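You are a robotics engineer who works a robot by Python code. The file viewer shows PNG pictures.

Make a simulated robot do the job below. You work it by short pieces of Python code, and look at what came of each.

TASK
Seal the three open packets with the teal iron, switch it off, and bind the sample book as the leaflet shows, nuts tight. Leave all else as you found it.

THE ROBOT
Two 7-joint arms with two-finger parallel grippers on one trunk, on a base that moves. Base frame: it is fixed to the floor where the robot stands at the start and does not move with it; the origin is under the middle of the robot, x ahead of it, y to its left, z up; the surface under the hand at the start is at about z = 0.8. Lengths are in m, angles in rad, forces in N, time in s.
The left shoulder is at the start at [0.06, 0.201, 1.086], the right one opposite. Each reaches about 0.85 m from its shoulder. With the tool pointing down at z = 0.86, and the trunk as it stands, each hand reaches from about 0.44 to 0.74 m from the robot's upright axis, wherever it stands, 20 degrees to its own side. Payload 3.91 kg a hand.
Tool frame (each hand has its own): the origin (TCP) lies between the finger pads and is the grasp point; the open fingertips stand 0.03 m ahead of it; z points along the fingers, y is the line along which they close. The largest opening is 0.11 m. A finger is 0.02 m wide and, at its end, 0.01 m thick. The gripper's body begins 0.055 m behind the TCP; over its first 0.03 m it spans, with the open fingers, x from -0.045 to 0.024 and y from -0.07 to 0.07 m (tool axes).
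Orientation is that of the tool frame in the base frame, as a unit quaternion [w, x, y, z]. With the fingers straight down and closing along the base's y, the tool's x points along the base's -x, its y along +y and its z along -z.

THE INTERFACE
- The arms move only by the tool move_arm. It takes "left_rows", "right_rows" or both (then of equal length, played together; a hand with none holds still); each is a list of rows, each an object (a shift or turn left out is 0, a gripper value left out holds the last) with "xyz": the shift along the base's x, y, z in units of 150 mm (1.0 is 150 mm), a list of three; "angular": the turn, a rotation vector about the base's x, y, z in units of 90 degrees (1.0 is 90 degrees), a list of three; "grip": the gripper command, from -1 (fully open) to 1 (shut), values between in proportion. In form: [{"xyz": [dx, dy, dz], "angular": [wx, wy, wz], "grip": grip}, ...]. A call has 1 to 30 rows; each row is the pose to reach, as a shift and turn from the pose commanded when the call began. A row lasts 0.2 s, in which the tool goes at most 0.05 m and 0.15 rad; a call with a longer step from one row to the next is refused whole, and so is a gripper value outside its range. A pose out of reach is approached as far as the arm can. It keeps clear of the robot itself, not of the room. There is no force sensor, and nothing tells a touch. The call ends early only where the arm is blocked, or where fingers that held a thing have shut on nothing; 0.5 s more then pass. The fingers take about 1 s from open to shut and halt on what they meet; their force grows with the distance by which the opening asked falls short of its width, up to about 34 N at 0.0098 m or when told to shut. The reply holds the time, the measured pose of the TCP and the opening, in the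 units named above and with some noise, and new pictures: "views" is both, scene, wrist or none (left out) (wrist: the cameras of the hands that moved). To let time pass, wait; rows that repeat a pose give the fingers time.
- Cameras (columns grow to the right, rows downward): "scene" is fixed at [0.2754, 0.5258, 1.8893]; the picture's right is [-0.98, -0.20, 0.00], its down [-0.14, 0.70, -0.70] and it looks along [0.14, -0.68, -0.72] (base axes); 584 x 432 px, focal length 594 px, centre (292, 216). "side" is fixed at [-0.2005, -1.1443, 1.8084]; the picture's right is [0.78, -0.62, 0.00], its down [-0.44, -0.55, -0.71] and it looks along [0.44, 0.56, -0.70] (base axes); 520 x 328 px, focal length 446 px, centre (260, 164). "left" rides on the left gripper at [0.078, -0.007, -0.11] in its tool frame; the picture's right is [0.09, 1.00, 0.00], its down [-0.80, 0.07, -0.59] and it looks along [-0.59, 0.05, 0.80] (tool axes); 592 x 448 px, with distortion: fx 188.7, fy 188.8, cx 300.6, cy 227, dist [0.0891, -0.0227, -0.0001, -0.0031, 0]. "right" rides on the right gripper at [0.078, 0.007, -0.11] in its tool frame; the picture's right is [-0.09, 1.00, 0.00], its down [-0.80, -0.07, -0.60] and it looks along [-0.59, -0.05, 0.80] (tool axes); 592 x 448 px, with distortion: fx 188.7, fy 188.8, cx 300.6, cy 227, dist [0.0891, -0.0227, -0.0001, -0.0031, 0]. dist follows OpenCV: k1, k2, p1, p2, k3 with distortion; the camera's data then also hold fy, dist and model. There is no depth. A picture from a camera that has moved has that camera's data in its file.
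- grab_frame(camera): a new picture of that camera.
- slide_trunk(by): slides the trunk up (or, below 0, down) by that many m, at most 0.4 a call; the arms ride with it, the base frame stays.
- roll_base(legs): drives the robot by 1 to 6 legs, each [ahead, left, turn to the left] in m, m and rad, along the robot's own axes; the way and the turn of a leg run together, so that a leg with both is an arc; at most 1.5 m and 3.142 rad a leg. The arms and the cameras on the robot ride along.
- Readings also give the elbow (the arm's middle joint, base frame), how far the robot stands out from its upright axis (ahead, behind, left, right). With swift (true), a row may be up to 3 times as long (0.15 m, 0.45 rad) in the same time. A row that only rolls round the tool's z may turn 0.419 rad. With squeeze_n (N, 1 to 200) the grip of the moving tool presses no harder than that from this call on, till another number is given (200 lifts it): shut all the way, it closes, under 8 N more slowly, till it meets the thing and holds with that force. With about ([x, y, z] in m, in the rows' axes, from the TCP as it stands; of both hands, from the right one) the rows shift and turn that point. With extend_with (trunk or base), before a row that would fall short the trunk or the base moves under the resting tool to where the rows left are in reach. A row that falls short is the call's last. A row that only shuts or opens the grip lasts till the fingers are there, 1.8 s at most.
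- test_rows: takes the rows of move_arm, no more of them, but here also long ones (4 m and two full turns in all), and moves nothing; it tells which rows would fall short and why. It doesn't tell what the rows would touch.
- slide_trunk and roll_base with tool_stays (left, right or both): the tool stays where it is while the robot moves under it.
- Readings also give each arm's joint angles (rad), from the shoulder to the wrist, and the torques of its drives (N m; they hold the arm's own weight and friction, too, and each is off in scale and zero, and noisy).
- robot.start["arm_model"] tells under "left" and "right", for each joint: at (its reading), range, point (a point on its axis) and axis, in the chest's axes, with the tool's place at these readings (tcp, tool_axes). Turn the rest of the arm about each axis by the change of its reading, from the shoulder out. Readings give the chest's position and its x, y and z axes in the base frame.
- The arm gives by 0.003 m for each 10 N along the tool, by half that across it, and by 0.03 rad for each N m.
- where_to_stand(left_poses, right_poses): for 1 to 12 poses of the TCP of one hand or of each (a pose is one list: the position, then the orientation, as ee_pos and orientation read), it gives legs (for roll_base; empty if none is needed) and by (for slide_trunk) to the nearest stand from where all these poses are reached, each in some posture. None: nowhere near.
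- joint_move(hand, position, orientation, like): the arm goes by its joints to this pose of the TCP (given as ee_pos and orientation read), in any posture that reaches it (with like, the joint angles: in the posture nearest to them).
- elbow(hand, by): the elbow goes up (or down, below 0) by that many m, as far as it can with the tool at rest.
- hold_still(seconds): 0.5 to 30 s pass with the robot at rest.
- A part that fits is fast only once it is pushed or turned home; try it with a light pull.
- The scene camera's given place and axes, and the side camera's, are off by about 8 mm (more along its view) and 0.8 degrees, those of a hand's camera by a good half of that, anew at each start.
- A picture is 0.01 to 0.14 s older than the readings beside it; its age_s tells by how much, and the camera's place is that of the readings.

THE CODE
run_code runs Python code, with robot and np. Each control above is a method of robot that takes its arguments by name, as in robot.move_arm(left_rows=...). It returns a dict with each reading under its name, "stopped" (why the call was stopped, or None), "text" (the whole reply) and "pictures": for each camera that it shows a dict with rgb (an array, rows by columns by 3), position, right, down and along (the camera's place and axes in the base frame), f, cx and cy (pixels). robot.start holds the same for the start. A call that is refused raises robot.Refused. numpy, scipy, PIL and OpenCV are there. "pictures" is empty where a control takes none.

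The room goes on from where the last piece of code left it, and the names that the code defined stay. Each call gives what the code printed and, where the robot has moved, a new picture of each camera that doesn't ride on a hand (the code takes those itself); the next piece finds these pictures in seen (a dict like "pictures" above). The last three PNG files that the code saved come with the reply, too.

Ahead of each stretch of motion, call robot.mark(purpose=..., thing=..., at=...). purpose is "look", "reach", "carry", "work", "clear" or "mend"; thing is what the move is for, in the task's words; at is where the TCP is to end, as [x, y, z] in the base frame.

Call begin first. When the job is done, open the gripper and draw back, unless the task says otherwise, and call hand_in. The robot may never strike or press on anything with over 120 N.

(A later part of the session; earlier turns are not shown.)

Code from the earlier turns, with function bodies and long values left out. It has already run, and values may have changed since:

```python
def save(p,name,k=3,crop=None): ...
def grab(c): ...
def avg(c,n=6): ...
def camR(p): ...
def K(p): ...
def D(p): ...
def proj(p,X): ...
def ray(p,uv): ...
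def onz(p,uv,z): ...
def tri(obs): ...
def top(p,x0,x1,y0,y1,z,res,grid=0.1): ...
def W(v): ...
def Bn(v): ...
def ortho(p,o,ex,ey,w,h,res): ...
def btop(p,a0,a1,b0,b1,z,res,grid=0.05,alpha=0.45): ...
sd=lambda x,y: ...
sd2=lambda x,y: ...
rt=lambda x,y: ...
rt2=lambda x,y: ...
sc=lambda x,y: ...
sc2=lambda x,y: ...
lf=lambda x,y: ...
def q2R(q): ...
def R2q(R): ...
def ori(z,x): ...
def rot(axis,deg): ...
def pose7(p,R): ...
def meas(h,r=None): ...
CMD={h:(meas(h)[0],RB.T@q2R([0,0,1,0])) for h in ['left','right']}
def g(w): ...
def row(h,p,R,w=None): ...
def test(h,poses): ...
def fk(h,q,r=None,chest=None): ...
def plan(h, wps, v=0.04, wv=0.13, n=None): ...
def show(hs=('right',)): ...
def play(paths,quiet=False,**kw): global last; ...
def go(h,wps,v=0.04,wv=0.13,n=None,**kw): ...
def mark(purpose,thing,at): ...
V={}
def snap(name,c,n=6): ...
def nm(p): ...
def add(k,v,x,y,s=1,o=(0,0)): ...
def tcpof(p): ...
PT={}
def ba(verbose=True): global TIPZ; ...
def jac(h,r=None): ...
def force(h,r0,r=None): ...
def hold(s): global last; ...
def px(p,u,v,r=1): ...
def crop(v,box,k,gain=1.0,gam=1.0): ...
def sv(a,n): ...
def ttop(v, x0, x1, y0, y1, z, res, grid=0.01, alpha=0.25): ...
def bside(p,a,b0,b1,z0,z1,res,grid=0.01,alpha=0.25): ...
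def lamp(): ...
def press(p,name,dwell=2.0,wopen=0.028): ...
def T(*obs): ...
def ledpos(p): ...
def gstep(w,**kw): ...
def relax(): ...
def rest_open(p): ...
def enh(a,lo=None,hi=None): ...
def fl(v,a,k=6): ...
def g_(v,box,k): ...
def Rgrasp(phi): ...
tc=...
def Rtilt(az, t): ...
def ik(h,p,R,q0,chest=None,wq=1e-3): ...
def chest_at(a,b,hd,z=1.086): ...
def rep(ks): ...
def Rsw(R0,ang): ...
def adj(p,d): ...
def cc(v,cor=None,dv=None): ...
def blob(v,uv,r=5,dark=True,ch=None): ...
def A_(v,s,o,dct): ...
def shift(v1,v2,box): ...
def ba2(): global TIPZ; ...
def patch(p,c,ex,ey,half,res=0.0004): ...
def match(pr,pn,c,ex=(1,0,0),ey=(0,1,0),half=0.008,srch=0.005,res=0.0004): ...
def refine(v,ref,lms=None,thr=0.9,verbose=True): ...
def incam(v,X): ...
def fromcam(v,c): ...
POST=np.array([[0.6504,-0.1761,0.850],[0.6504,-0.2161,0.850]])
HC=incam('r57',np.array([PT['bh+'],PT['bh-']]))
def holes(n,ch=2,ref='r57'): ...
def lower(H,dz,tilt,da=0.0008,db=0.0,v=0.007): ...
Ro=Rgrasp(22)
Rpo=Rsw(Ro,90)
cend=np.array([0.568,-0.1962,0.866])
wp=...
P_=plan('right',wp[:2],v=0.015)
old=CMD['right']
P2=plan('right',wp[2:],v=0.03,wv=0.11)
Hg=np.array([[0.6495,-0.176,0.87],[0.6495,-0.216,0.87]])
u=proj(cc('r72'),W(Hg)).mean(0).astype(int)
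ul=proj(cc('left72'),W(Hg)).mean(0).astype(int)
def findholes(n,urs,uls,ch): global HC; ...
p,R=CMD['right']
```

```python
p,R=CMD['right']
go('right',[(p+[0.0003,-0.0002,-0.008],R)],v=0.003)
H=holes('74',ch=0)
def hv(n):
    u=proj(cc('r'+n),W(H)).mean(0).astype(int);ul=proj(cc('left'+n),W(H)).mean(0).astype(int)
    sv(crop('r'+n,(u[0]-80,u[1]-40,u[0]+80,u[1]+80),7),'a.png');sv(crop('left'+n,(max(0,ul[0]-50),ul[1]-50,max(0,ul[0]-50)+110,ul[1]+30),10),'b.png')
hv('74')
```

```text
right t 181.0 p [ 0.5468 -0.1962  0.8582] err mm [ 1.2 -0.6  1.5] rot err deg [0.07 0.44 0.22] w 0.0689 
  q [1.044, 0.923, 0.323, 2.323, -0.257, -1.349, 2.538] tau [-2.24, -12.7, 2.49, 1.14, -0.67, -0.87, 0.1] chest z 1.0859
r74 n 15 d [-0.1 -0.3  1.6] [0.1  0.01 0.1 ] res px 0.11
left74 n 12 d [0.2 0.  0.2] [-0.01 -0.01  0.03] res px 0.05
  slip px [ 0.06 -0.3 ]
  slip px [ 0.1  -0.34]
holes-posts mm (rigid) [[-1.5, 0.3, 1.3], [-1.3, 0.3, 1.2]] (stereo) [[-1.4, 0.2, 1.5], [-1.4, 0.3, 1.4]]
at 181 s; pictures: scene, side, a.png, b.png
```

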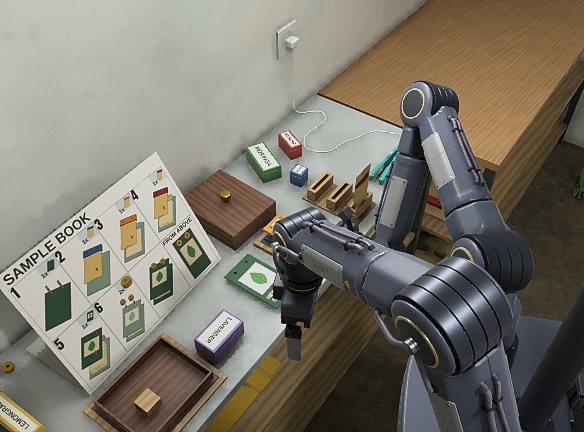

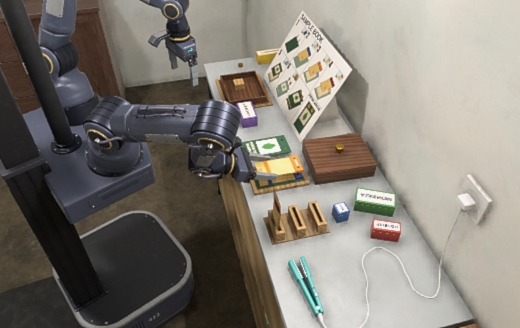

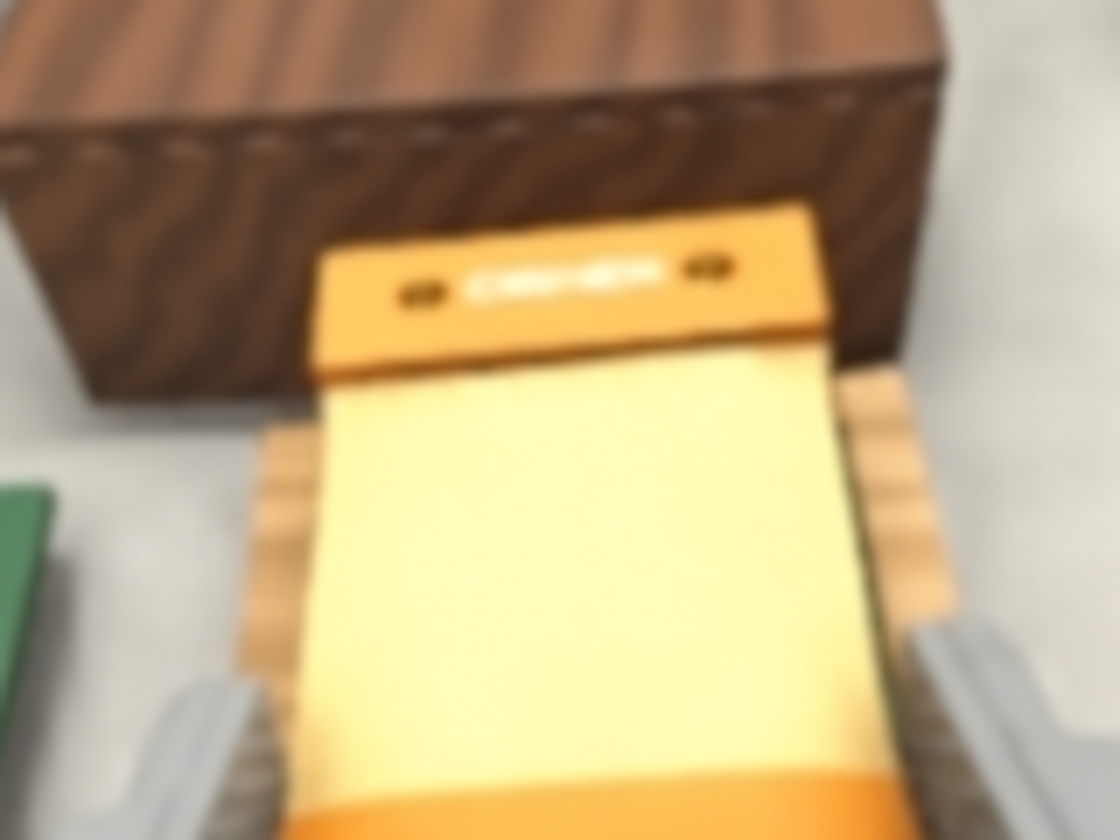

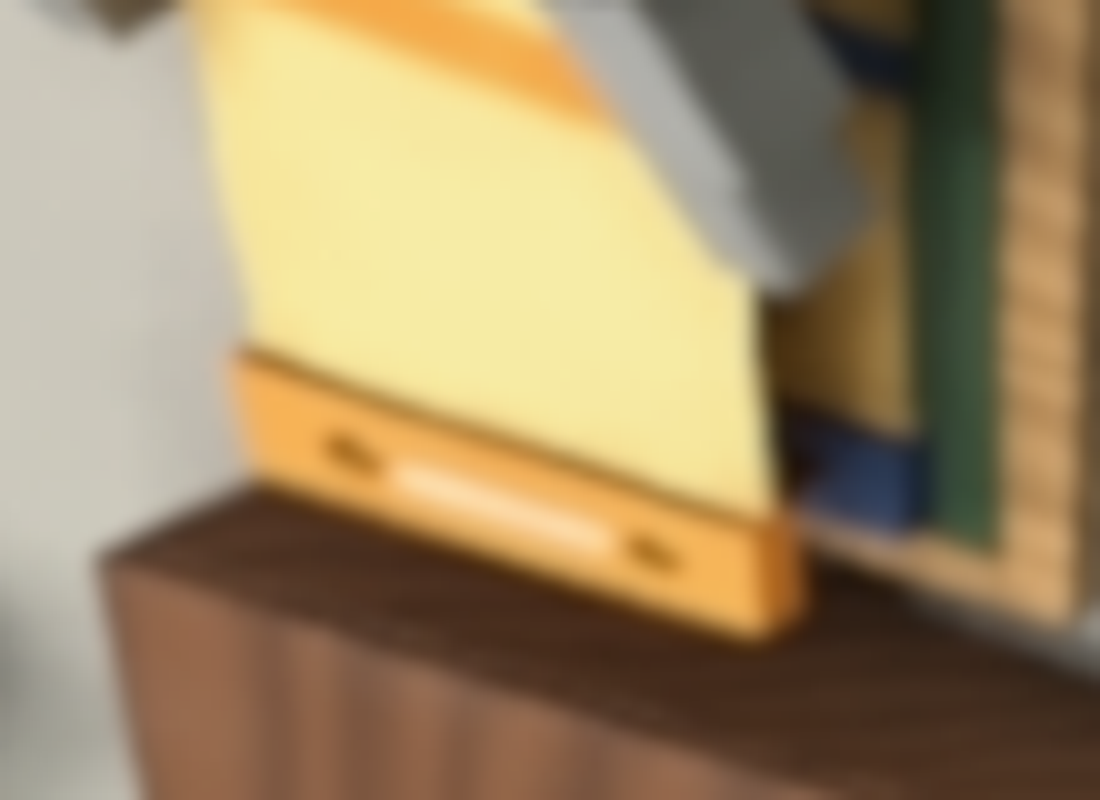

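```python
lower(H,0.0205,2,da=0.0006,db=0.0)
snap('r75','right',4);snap('left75','left',4);H=fromcam('r75',HC);print(H);hv('75')
```

```text
right t 182.1 p [ 0.5475 -0.197   0.841 ] err mm [ 1.  -1.4  1.2] rot err deg [0.21 0.09 0.11] w 0.0689 
  q [1.038, 0.963, 0.318, 2.293, -0.244, -1.335, 2.531] tau [-2.8, -12.38, 2.71, 1.9, -0.52, -0.92, 0.02] chest z 1.0859
[[ 0.6503 -0.1752  0.8312]
 [ 0.6502 -0.2152  0.831 ]]
at 182 s; pictures: scene, side, a.png, b.png
```

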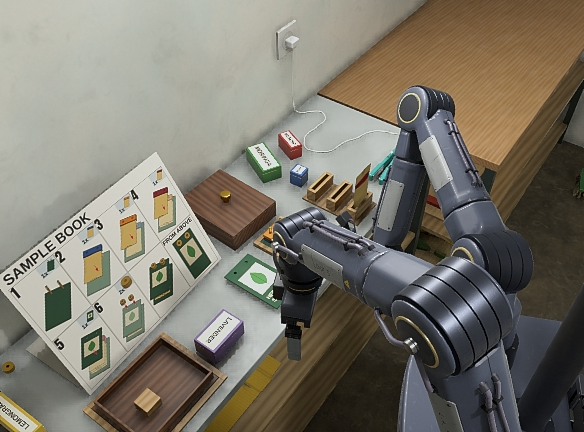

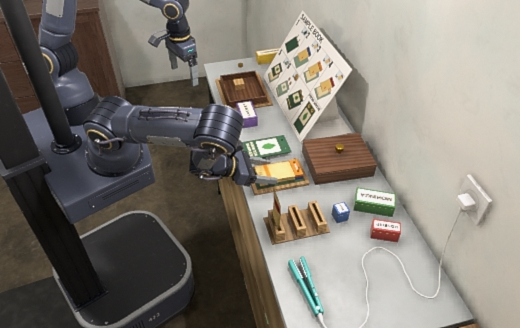

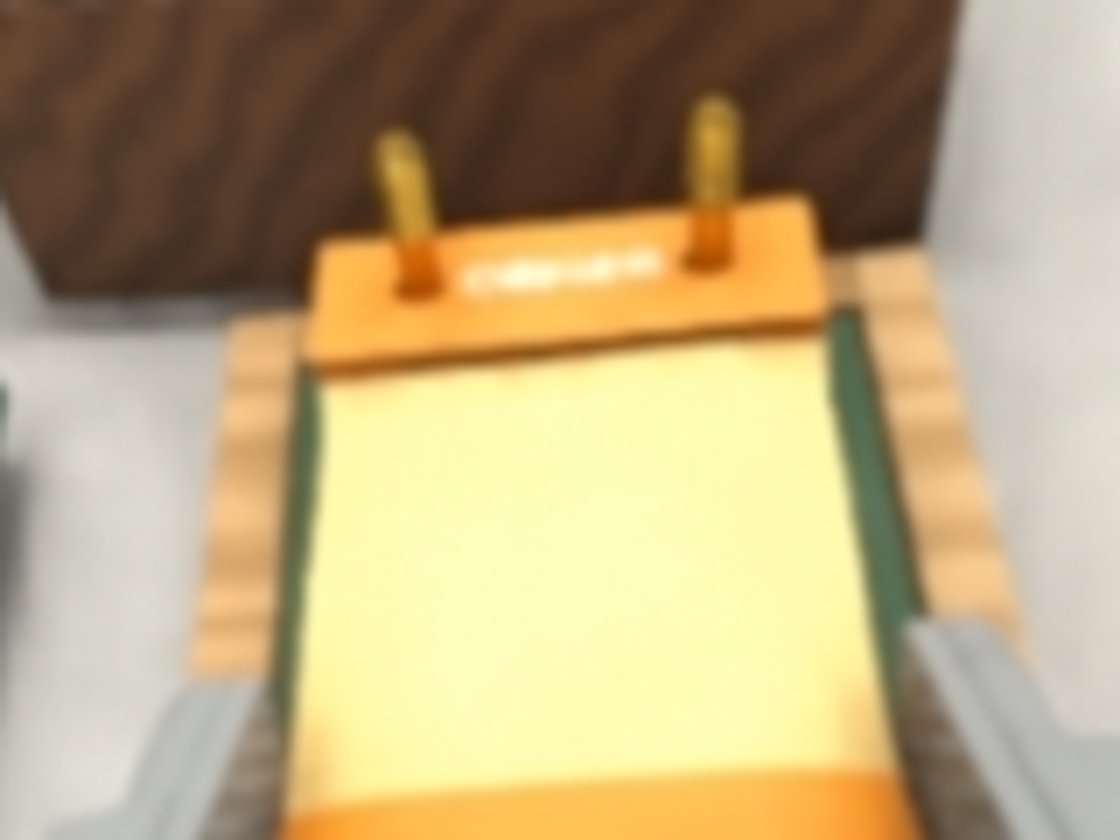

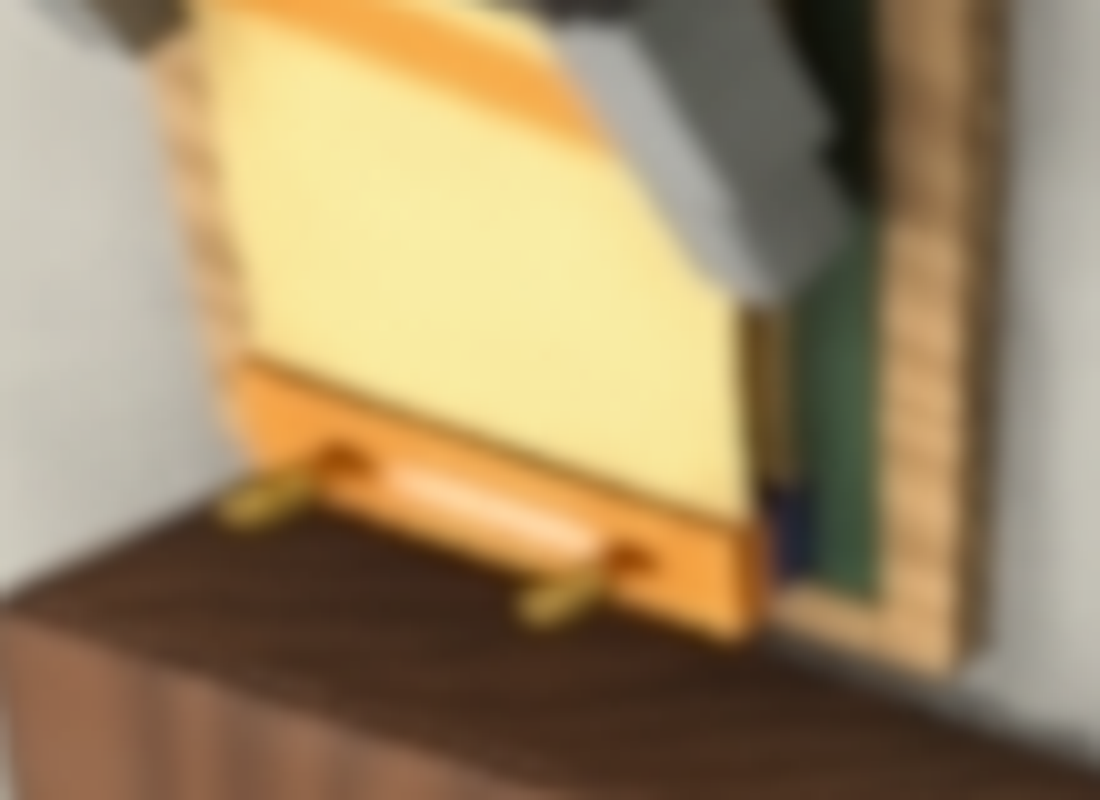

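```python
p,R=CMD['right']
mark('clear','orange packet',p+[0,0,0.05])
play({'right':[(p,R,0.09)]},squeeze_n=200)
snap('r76','right',4);snap('left76','left',4);hv('76')
cr=np.array([0.528,-0.3908,0.897])
wpr=[(p+[0,-0.003,0.05],R,0.09),(tc((0.555,-0.27,0.968),Rsw(Ro,38)),Rsw(Ro,38),0.09),(tc((0.536,-0.375,0.968),Rsw(Ro,6)),Rsw(Ro,6),0.09),(tc(cr+[0,0,0.05],Ro),Ro,0.09)]
r=test('right',[w[:2] for w in wpr]+[(tc(cr,Ro),Ro)])
```

```text
right t 182.8 p [ 0.5473 -0.1973  0.8406] err mm [ 0.8 -1.7  0.8] rot err deg [ 0.21  0.19 -0.16] w 0.09 
  q [1.04, 0.965, 0.316, 2.293, -0.244, -1.333, 2.532] tau [-2.6, -13.47, 2.68, 1.48, -0.58, -0.76, 0.07] chest z 1.0859
every row is in reach
at 183 s; pictures: scene, side, a.png, b.png
```

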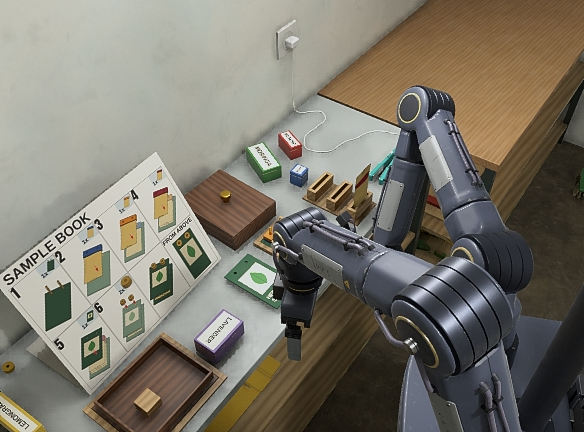

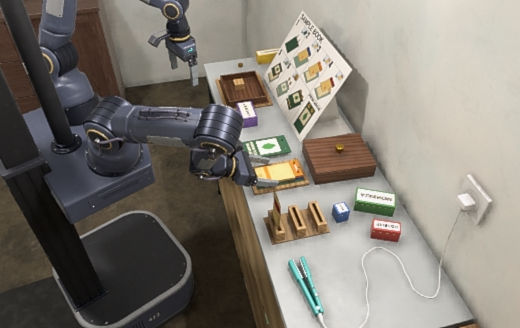

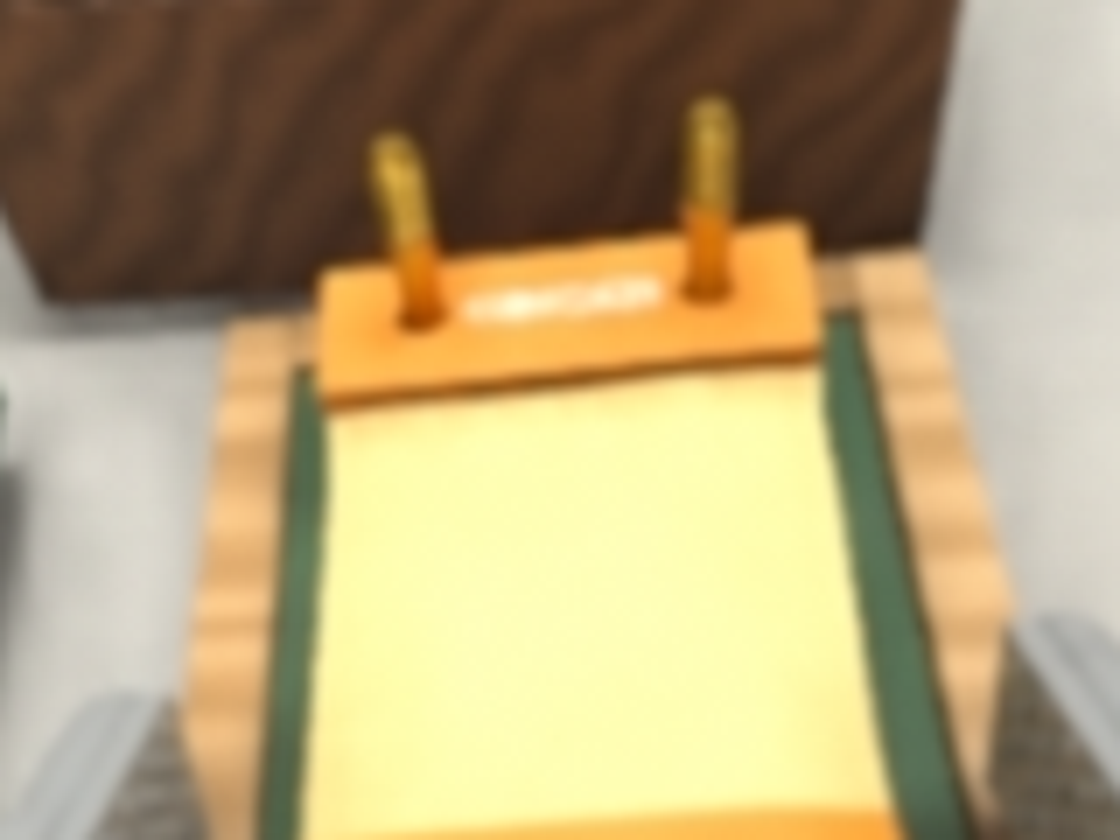

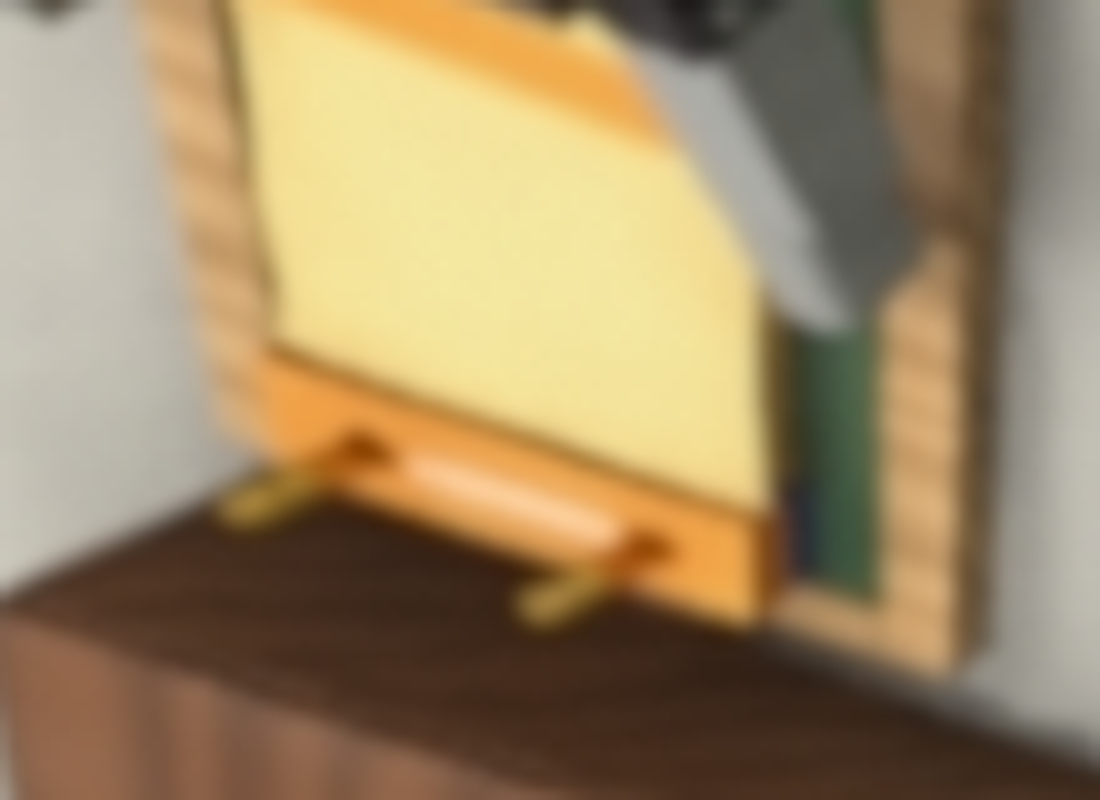

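```python
mark('reach','red packet',tc(cr,Ro))
go('right',wpr,v=0.035,wv=0.12)
snap('r77','right',4)
save(V['r77'],'a.png',2)
for k in ['r2+','r2-']: print(k,proj(cc('r77'),W(PT[k]))*2)
```

```text
right t 187.2 p [ 0.5363 -0.3926  0.9736] err mm [-1.5 -1.8  2.5] rot err deg [ 0.14  0.21 -0.3 ] w 0.09 
  q [0.218, 0.794, -1.131, 1.255, 0.316, 1.442, 2.41] tau [-3.67, -13.64, -3.12, -4.83, -0.35, 0.25, 0.02] chest z 1.0866
r2+ [519.2691 388.631 ]
r2- [694.6163 375.4321]
at 187 s; pictures: scene, side, a.png
```

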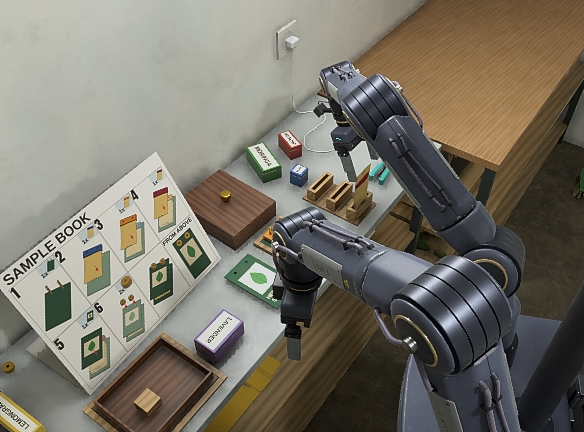

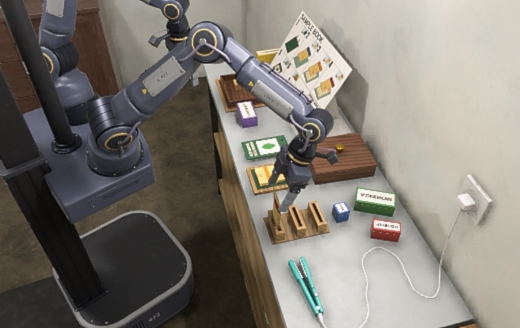

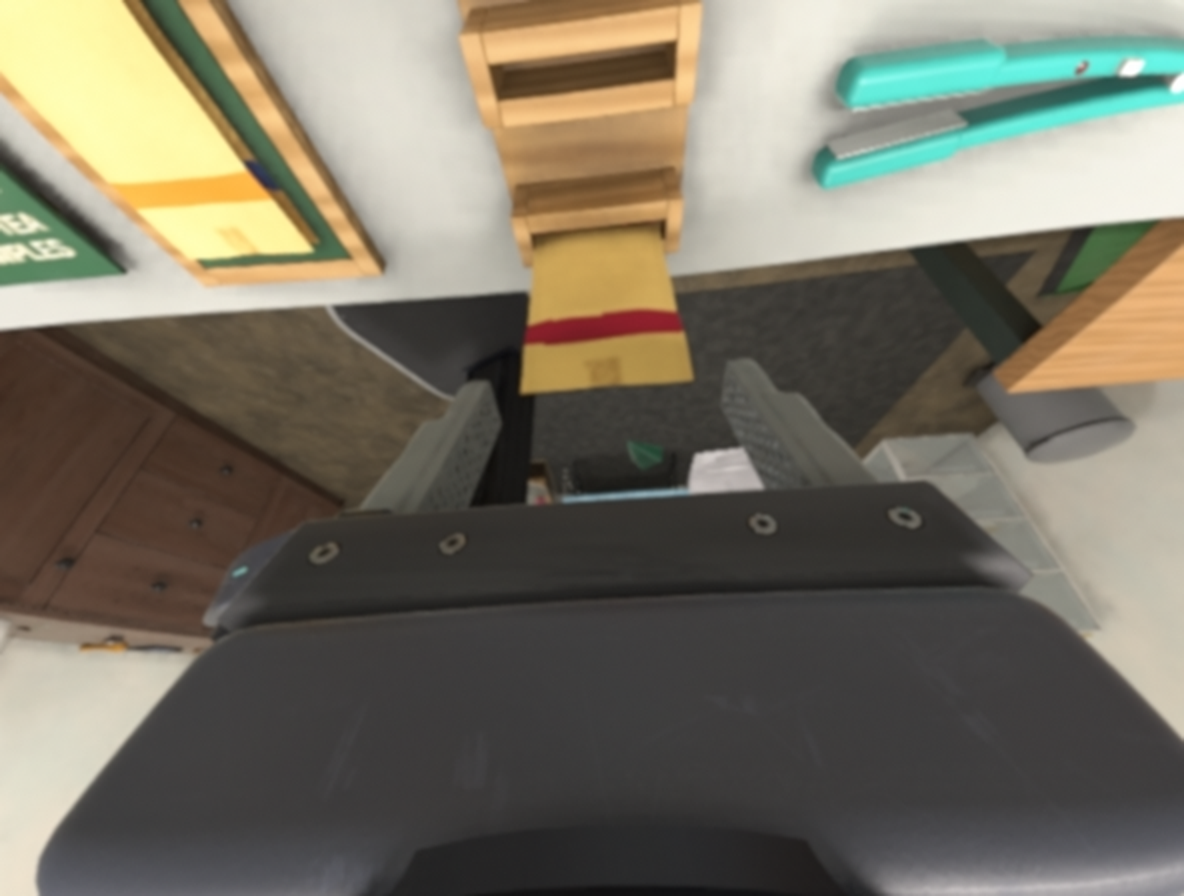

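```python
snap('r77','right',16)
sv(crop('r77',(250,145,360,205),11),'a.png')
print(list(V.keys()))
a=np.asarray(V['r77']['rgb'],float)[165:200,255:352]
import cv2
g=a.mean(2);g=(g-np.percentile(g,30))/(np.percentile(g,99)-np.percentile(g,30));g=np.clip(g*0.7+0.3,0,1)
sv(cv2.resize((g*255).astype(np.uint8),None,fx=12,fy=12,interpolation=cv2.INTER_CUBIC),'b.png')
```

```text
['scene0', 'side0', 'left0', 'right0', 'r1', 'scene1', 'side1', 'r2', 'scene2', 'side2', 'r3', 'r4', 'r5', 'scene5', 'side5', 'r6', 'scene6', 'side6', 'r7', 'r8', 'r9', 'r10', 'r11', 'r12', 'scene12', 'side12', 'left12', 'r13', 'r14', 'scene14', 'p1c', 'p1', 'scene_p1', 'r15', 'scene15', 'side15', 'left15', 'r16', 'r17', 'r18', 'r19', 'scene19', 'side19', 'r20', 'r21', 'r22', 'r23', 'r24', 'r25', 'r26', 'r27', 'r28', 'r29', 'r30', 'r31', 'r32', 'r33', 'r34', 'r35', 'scene35', 'r36', 'r37', 'scene37', 'r38', 'scene38', 'r39', 'r40', 'scene40', 'side40', 'r41', 'r42', 'scene42', 'r43', 'q0', 'q1', 'q2', 'q3', 'q4', 'r44', 'scene44', 'q5', 'r45', 'scene45', 'r46', 'r47', 'q6', 'r48', 'r49', 'scene49', 'side49', 'left49', 'r15m', 'r50', 'r51', 'scene52', 'side52', 'left52', 'r53', 'scene53', 'side53', 'r54', 'r55', 'r56', 'scene56', 'side56', 'left56', 'r57', 'scene57', 'side57', 'left57', 'r58', 'left58', 'side58', 'r59', 'left59', 'side59', 'r60', 'left60', 'side60', 'r61', 'left61', 'r62', 'left62', 'scA', 'sdA', 'rA', 'r70', 'side70', 'r71', 'r72', 'left72', 'side72', 'r73', 'left73', 'side73', 'r74', 'left74', 'side74', 'r75', 'left75', 'r76', 'left76', 'r77']
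at 187 s; pictures: a.png, b.png
```

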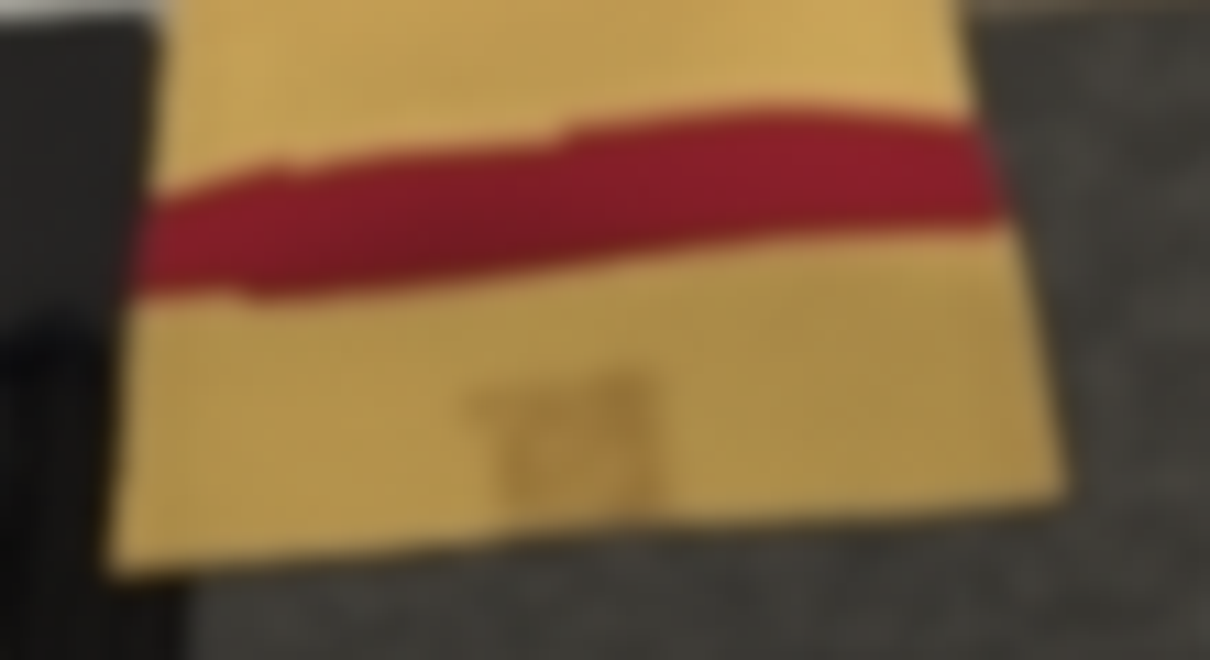

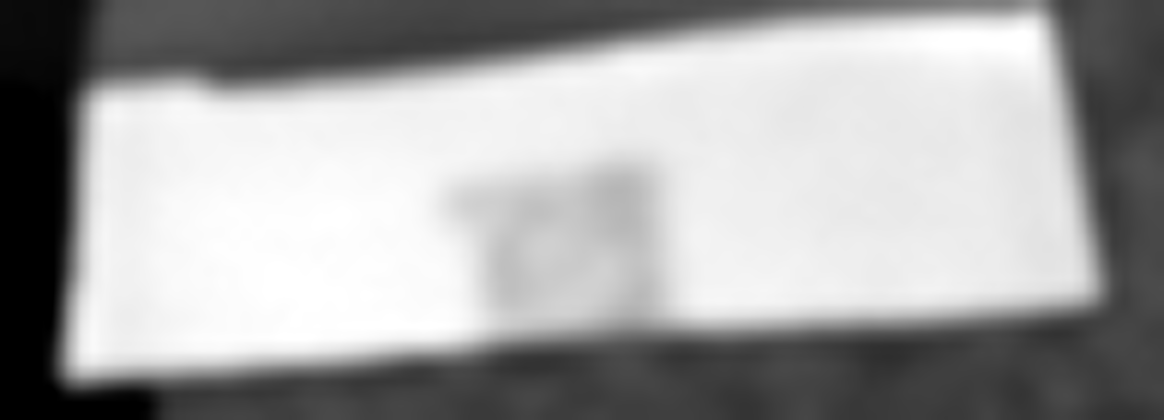

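```python
from PIL import Image,ImageDraw
names=['r1','r2','r3','r12','r13','r14','p1c','p1','r15','r16','r35','r36','r37','r38','r39','r40','r41','r42','r43','q0','q1','q2','q3','q4','r44','q5','r45','r46','r47','q6']
tiles=[]
for n in names:
    im=Image.fromarray(np.asarray(V[n]['rgb']).clip(0,255).astype(np.uint8)).crop((60,0,540,270)).resize((400,225))
    ImageDraw.Draw(im).text((4,4),n+' t=%.0f'%V[n].get('state',{}).get('time',-1),fill=(255,0,0));tiles.append(np.array(im))
for k,f in enumerate(['a.png','b.png']):
    T=tiles[k*15:(k+1)*15]
    sv(np.vstack([np.hstack(T[i*3:(i+1)*3]) for i in range(5)]),f)
```

```text
at 187 s; pictures: a.png, b.png
```

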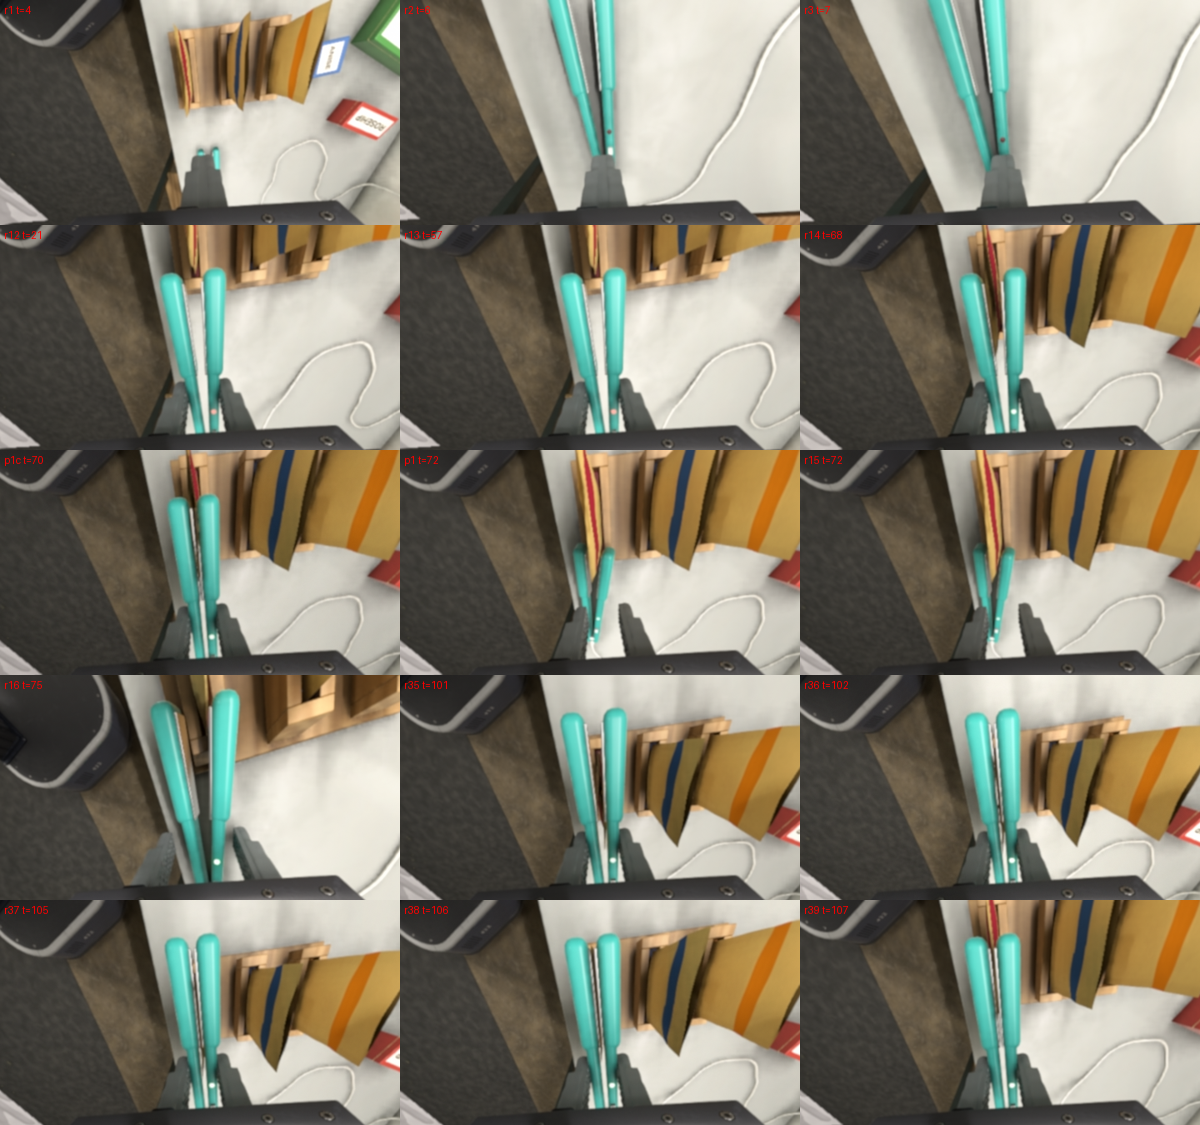

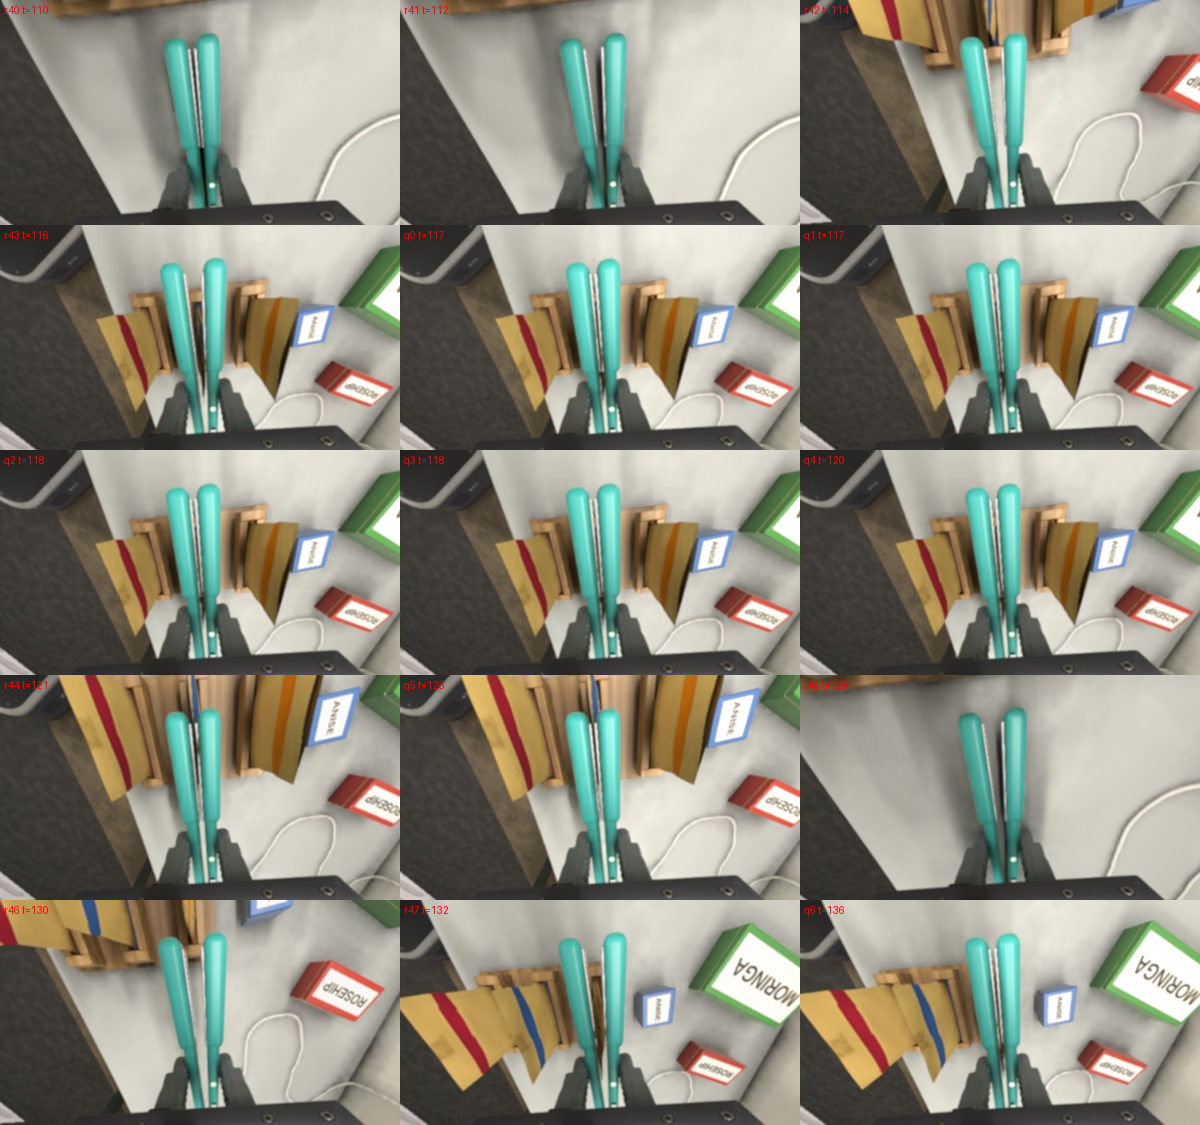

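```python
cr=np.array([0.5275,-0.3912,0.897])
go('right',[(tc(cr,Ro),Ro,0.085)],v=0.02)
play({'right':[(tc(cr,Ro),Ro,0.055)]},squeeze_n=8)
snap('r78','right',4);save(V['r78'],'a.png',2)
cend=np.array([0.569,-0.1957,0.864])
wp=[(tc(cr+[0,0,0.025],Ro),Ro),(tc(cr+[0,0,0.050],Ro),Ro),(tc((0.535,-0.32,0.955),Rsw(Ro,12)),Rsw(Ro,12)),(tc((0.55,-0.25,0.945),Rsw(Ro,45)),Rsw(Ro,45)),(tc((0.562,-0.205,0.90),Rsw(Ro,80)),Rsw(Ro,80)),(tc(cend,Rpo),Rpo)]
r=test('right',wp)
```

```text
Traceback (most recent call last):
  File "code86", line 2, in <module>
    go('right',[(tc(cr,Ro),Ro,0.085)],v=0.02)
    ~~^^^^^^^^^^^^^^^^^^^^^^^^^^^^^^^^^^^^^^^
  File "code7", line 32, in go
    def go(h,wps,v=0.04,wv=0.13,n=None,**kw): return play({h:plan(h,wps,v,wv,n)},**kw)
                                                     ~~~~^^^^^^^^^^^^^^^^^^^^^^^^^^^^^
  File "code7", line 26, in play
    args={h+'_rows':[row(h,*x) for x in P_] for h,P_ in paths.items()}
                     ~~~^^^^^^
  File "code6", line 16, in row
    if w is not None: d['grip']=g(w)
                                ~^^^
TypeError: 'numpy.ndarray' object is not callable
at 187 s; pictures: none, as the robot has not moved
```

```python
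def g(w): return float(np.clip(1-2*w/0.11,-1,1))
cr=np.array([0.5275,-0.3912,0.897])
go('right',[(tc(cr,Ro),Ro,0.085)],v=0.02)
play({'right':[(tc(cr,Ro),Ro,0.055)]},squeeze_n=8)
snap('r78','right',4);save(V['r78'],'a.png',2)
cend=np.array([0.569,-0.1957,0.864])
wp=[(tc(cr+[0,0,0.025],Ro),Ro),(tc(cr+[0,0,0.050],Ro),Ro),(tc((0.535,-0.32,0.955),Rsw(Ro,12)),Rsw(Ro,12)),(tc((0.55,-0.25,0.945),Rsw(Ro,45)),Rsw(Ro,45)),(tc((0.562,-0.205,0.90),Rsw(Ro,80)),Rsw(Ro,80)),(tc(cend,Rpo),Rpo)]
r=test('right',wp)
```

```text
right t 188.4 p [ 0.5369 -0.3921  0.9219] err mm [-0.3 -0.9  0.8] rot err deg [ 0.22  0.46 -0.2 ] w 0.0868 
  q [0.274, 0.876, -1.082, 1.274, 0.363, 1.347, 2.405] tau [-4.52, -15.37, -3.68, -4.02, -0.3, 0.24, 0.07] chest z 1.0866
right t 190.1 p [ 0.5372 -0.3922  0.922 ] err mm [-0.1 -1.   0.9] rot err deg [ 0.05  0.19 -0.17] w 0.0688 
  q [0.274, 0.874, -1.08, 1.276, 0.365, 1.346, 2.403] tau [-4.29, -14.17, -3.48, -3.99, -0.27, 0.28, 0.1] chest z 1.0867
every row is in reach
at 190 s; pictures: scene, side, a.png
```

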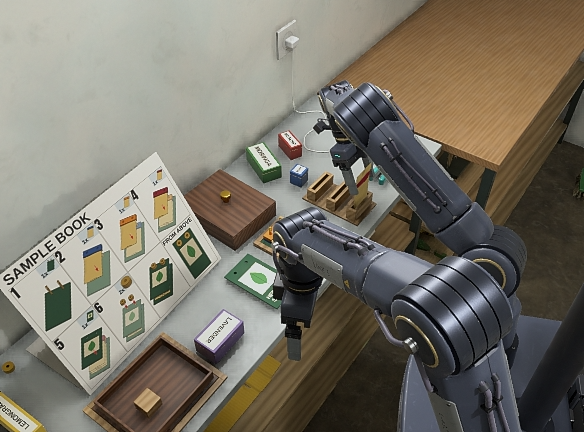

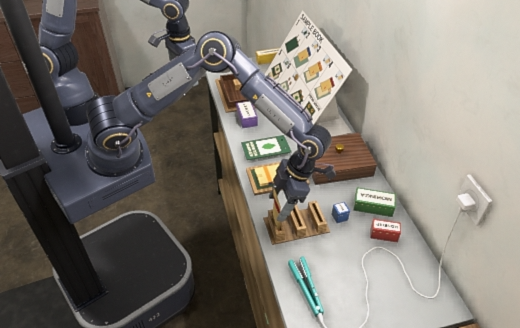

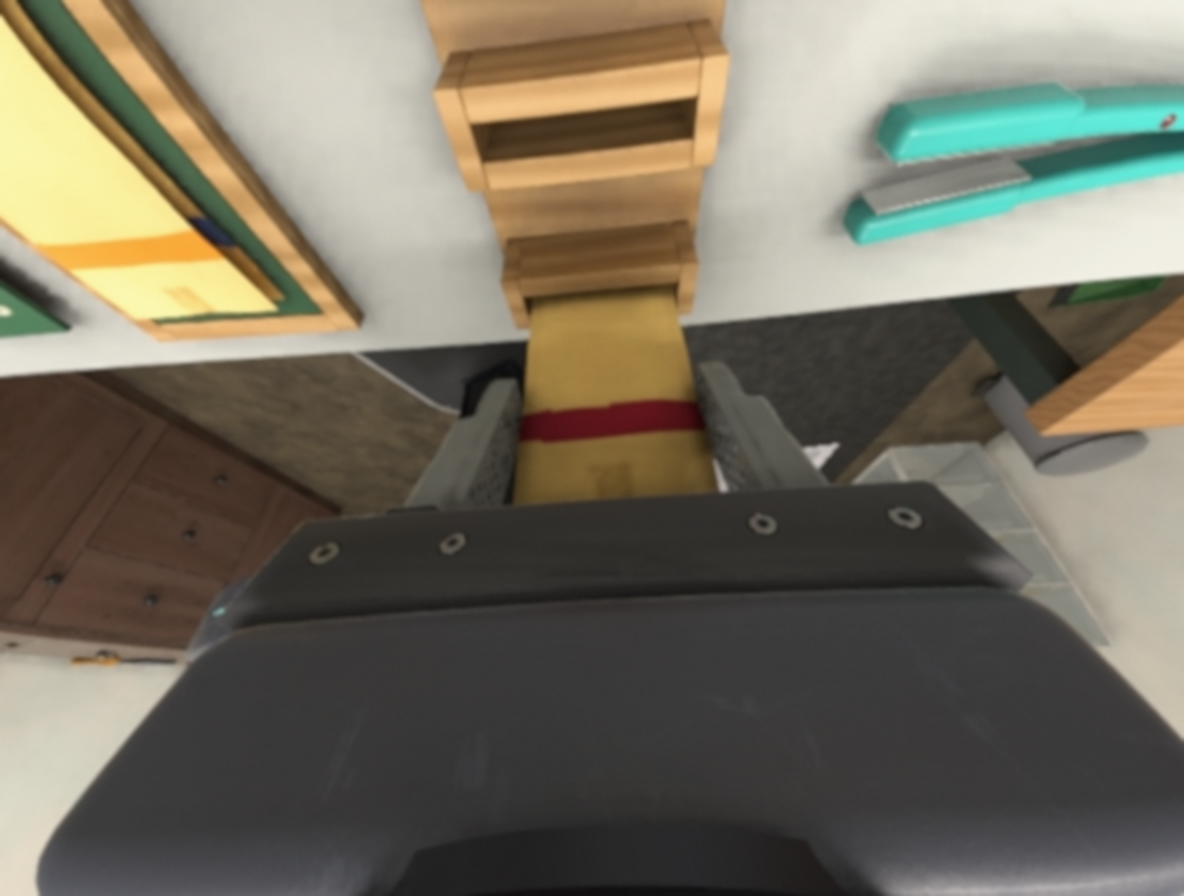

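```python
mark('carry','red packet',tc(cend-[0,0,0.025],Rpo))
P_=plan('right',wp[:2],v=0.015)
old=CMD['right'];CMD['right']=(P_[-1][0],P_[-1][1]);P2=plan('right',wp[2:],v=0.03,wv=0.11);CMD['right']=old
play({'right':P_+P2})
snap('r79','right',6);snap('left79','left',6)
refine('r79','r57');refine('left79','left57')
H=fromcam('r79',HC)
H=findholes('79',proj(cc('r79'),W(H)),proj(cc('left79'),W(H)),0);hv('79')
```

```text
right t 194.7 p [ 0.5469 -0.1982  0.8743] err mm [ 2.  -2.5  0.6] rot err deg [ 0.36 -0.02  0.36] w 0.0688 
  q [0.932, 0.843, 0.222, 2.353, -0.229, -1.353, 2.644] tau [-2.53, -13.13, 2.06, 1.21, -0.52, -0.91, 0.04] chest z 1.0867
r79 n 15 d [-0.1 -1.1  1.5] [0.03 0.08 0.03] res px 0.07
left79 n 12 d [ 0.2 -0.  -0.1] [ 0.   -0.02  0.01] res px 0.06
[279.9083 134.3964] [ 71.6437 216.4131] [ 0.65   -0.1758  0.8695] [array([-0. ,  0.2]), array([-0.1,  0.1])]
[320.6943 130.2307] [ 40.2118 206.4883] [ 0.6505 -0.2158  0.8693] [array([-0. ,  0.2]), array([-0.1,  0.1])]
spacing 0.03999758802638496 holes-posts [[-0.4, 0.3, 19.5], [0.1, 0.3, 19.3]]
at 195 s; pictures: scene, side, a.png, b.png
```

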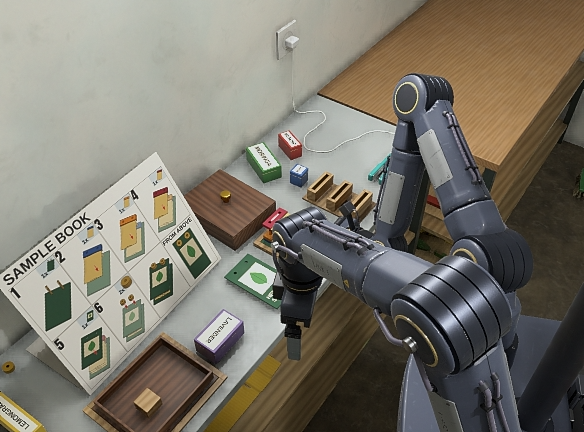

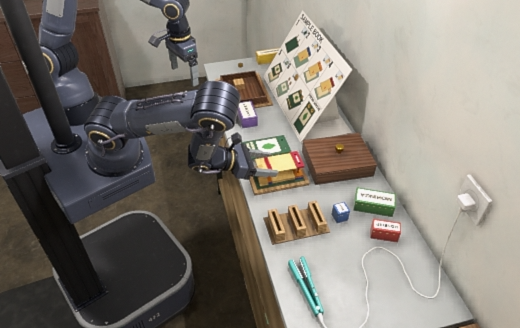

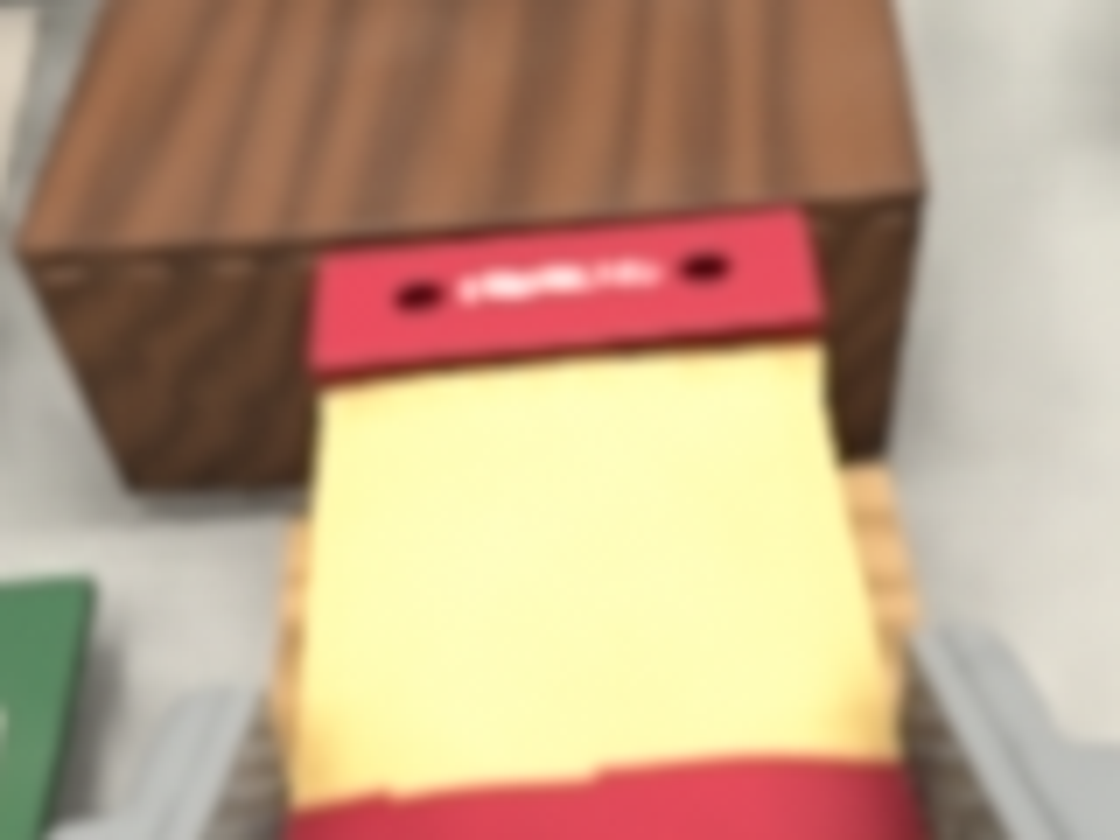

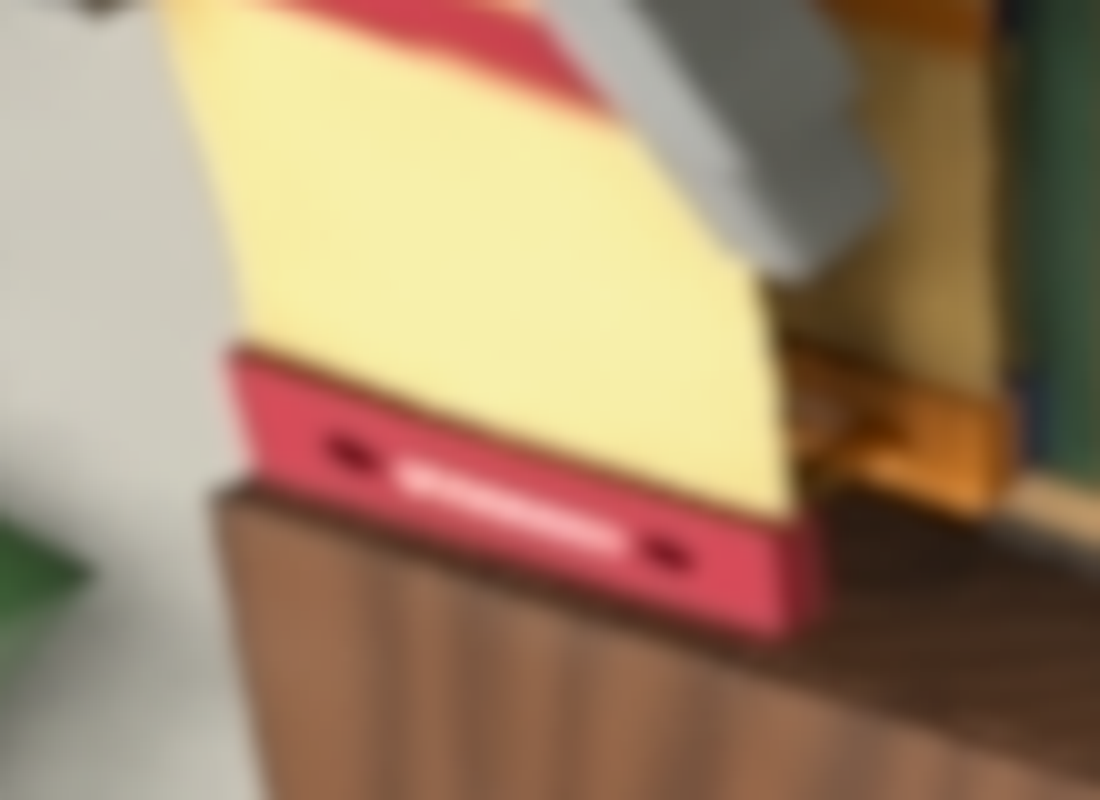

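```python
p,R=CMD['right']
go('right',[(p+[0.0008,-0.0008,-0.0103],R)],v=0.006)
H=holes('80',ch=0)
```

```text
right t 195.4 p [ 0.5458 -0.1981  0.8638] err mm [ 0.1 -1.6  0.4] rot err deg [0.31 0.07 0.19] w 0.0688 
  q [0.937, 0.883, 0.213, 2.334, -0.244, -1.37, 2.639] tau [-2.94, -12.67, 2.08, 1.34, -0.48, -0.98, 0.02] chest z 1.0866
r80 n 15 d [-0.3 -0.7 -0.6] [0.08 0.06 0.11] res px 0.12
left80 n 12 d [ 0.2  0.  -0. ] [-0.01 -0.02  0.02] res px 0.04
  slip px [ 0.03 -0.15]
  slip px [ 0.04 -0.18]
holes-posts mm (rigid) [[-0.8, -0.0, 8.7], [-0.3, -0.0, 8.5]] (stereo) [[-0.1, 0.0, 8.3], [0.4, -0.1, 8.0]]
at 195 s; pictures: scene, side
```

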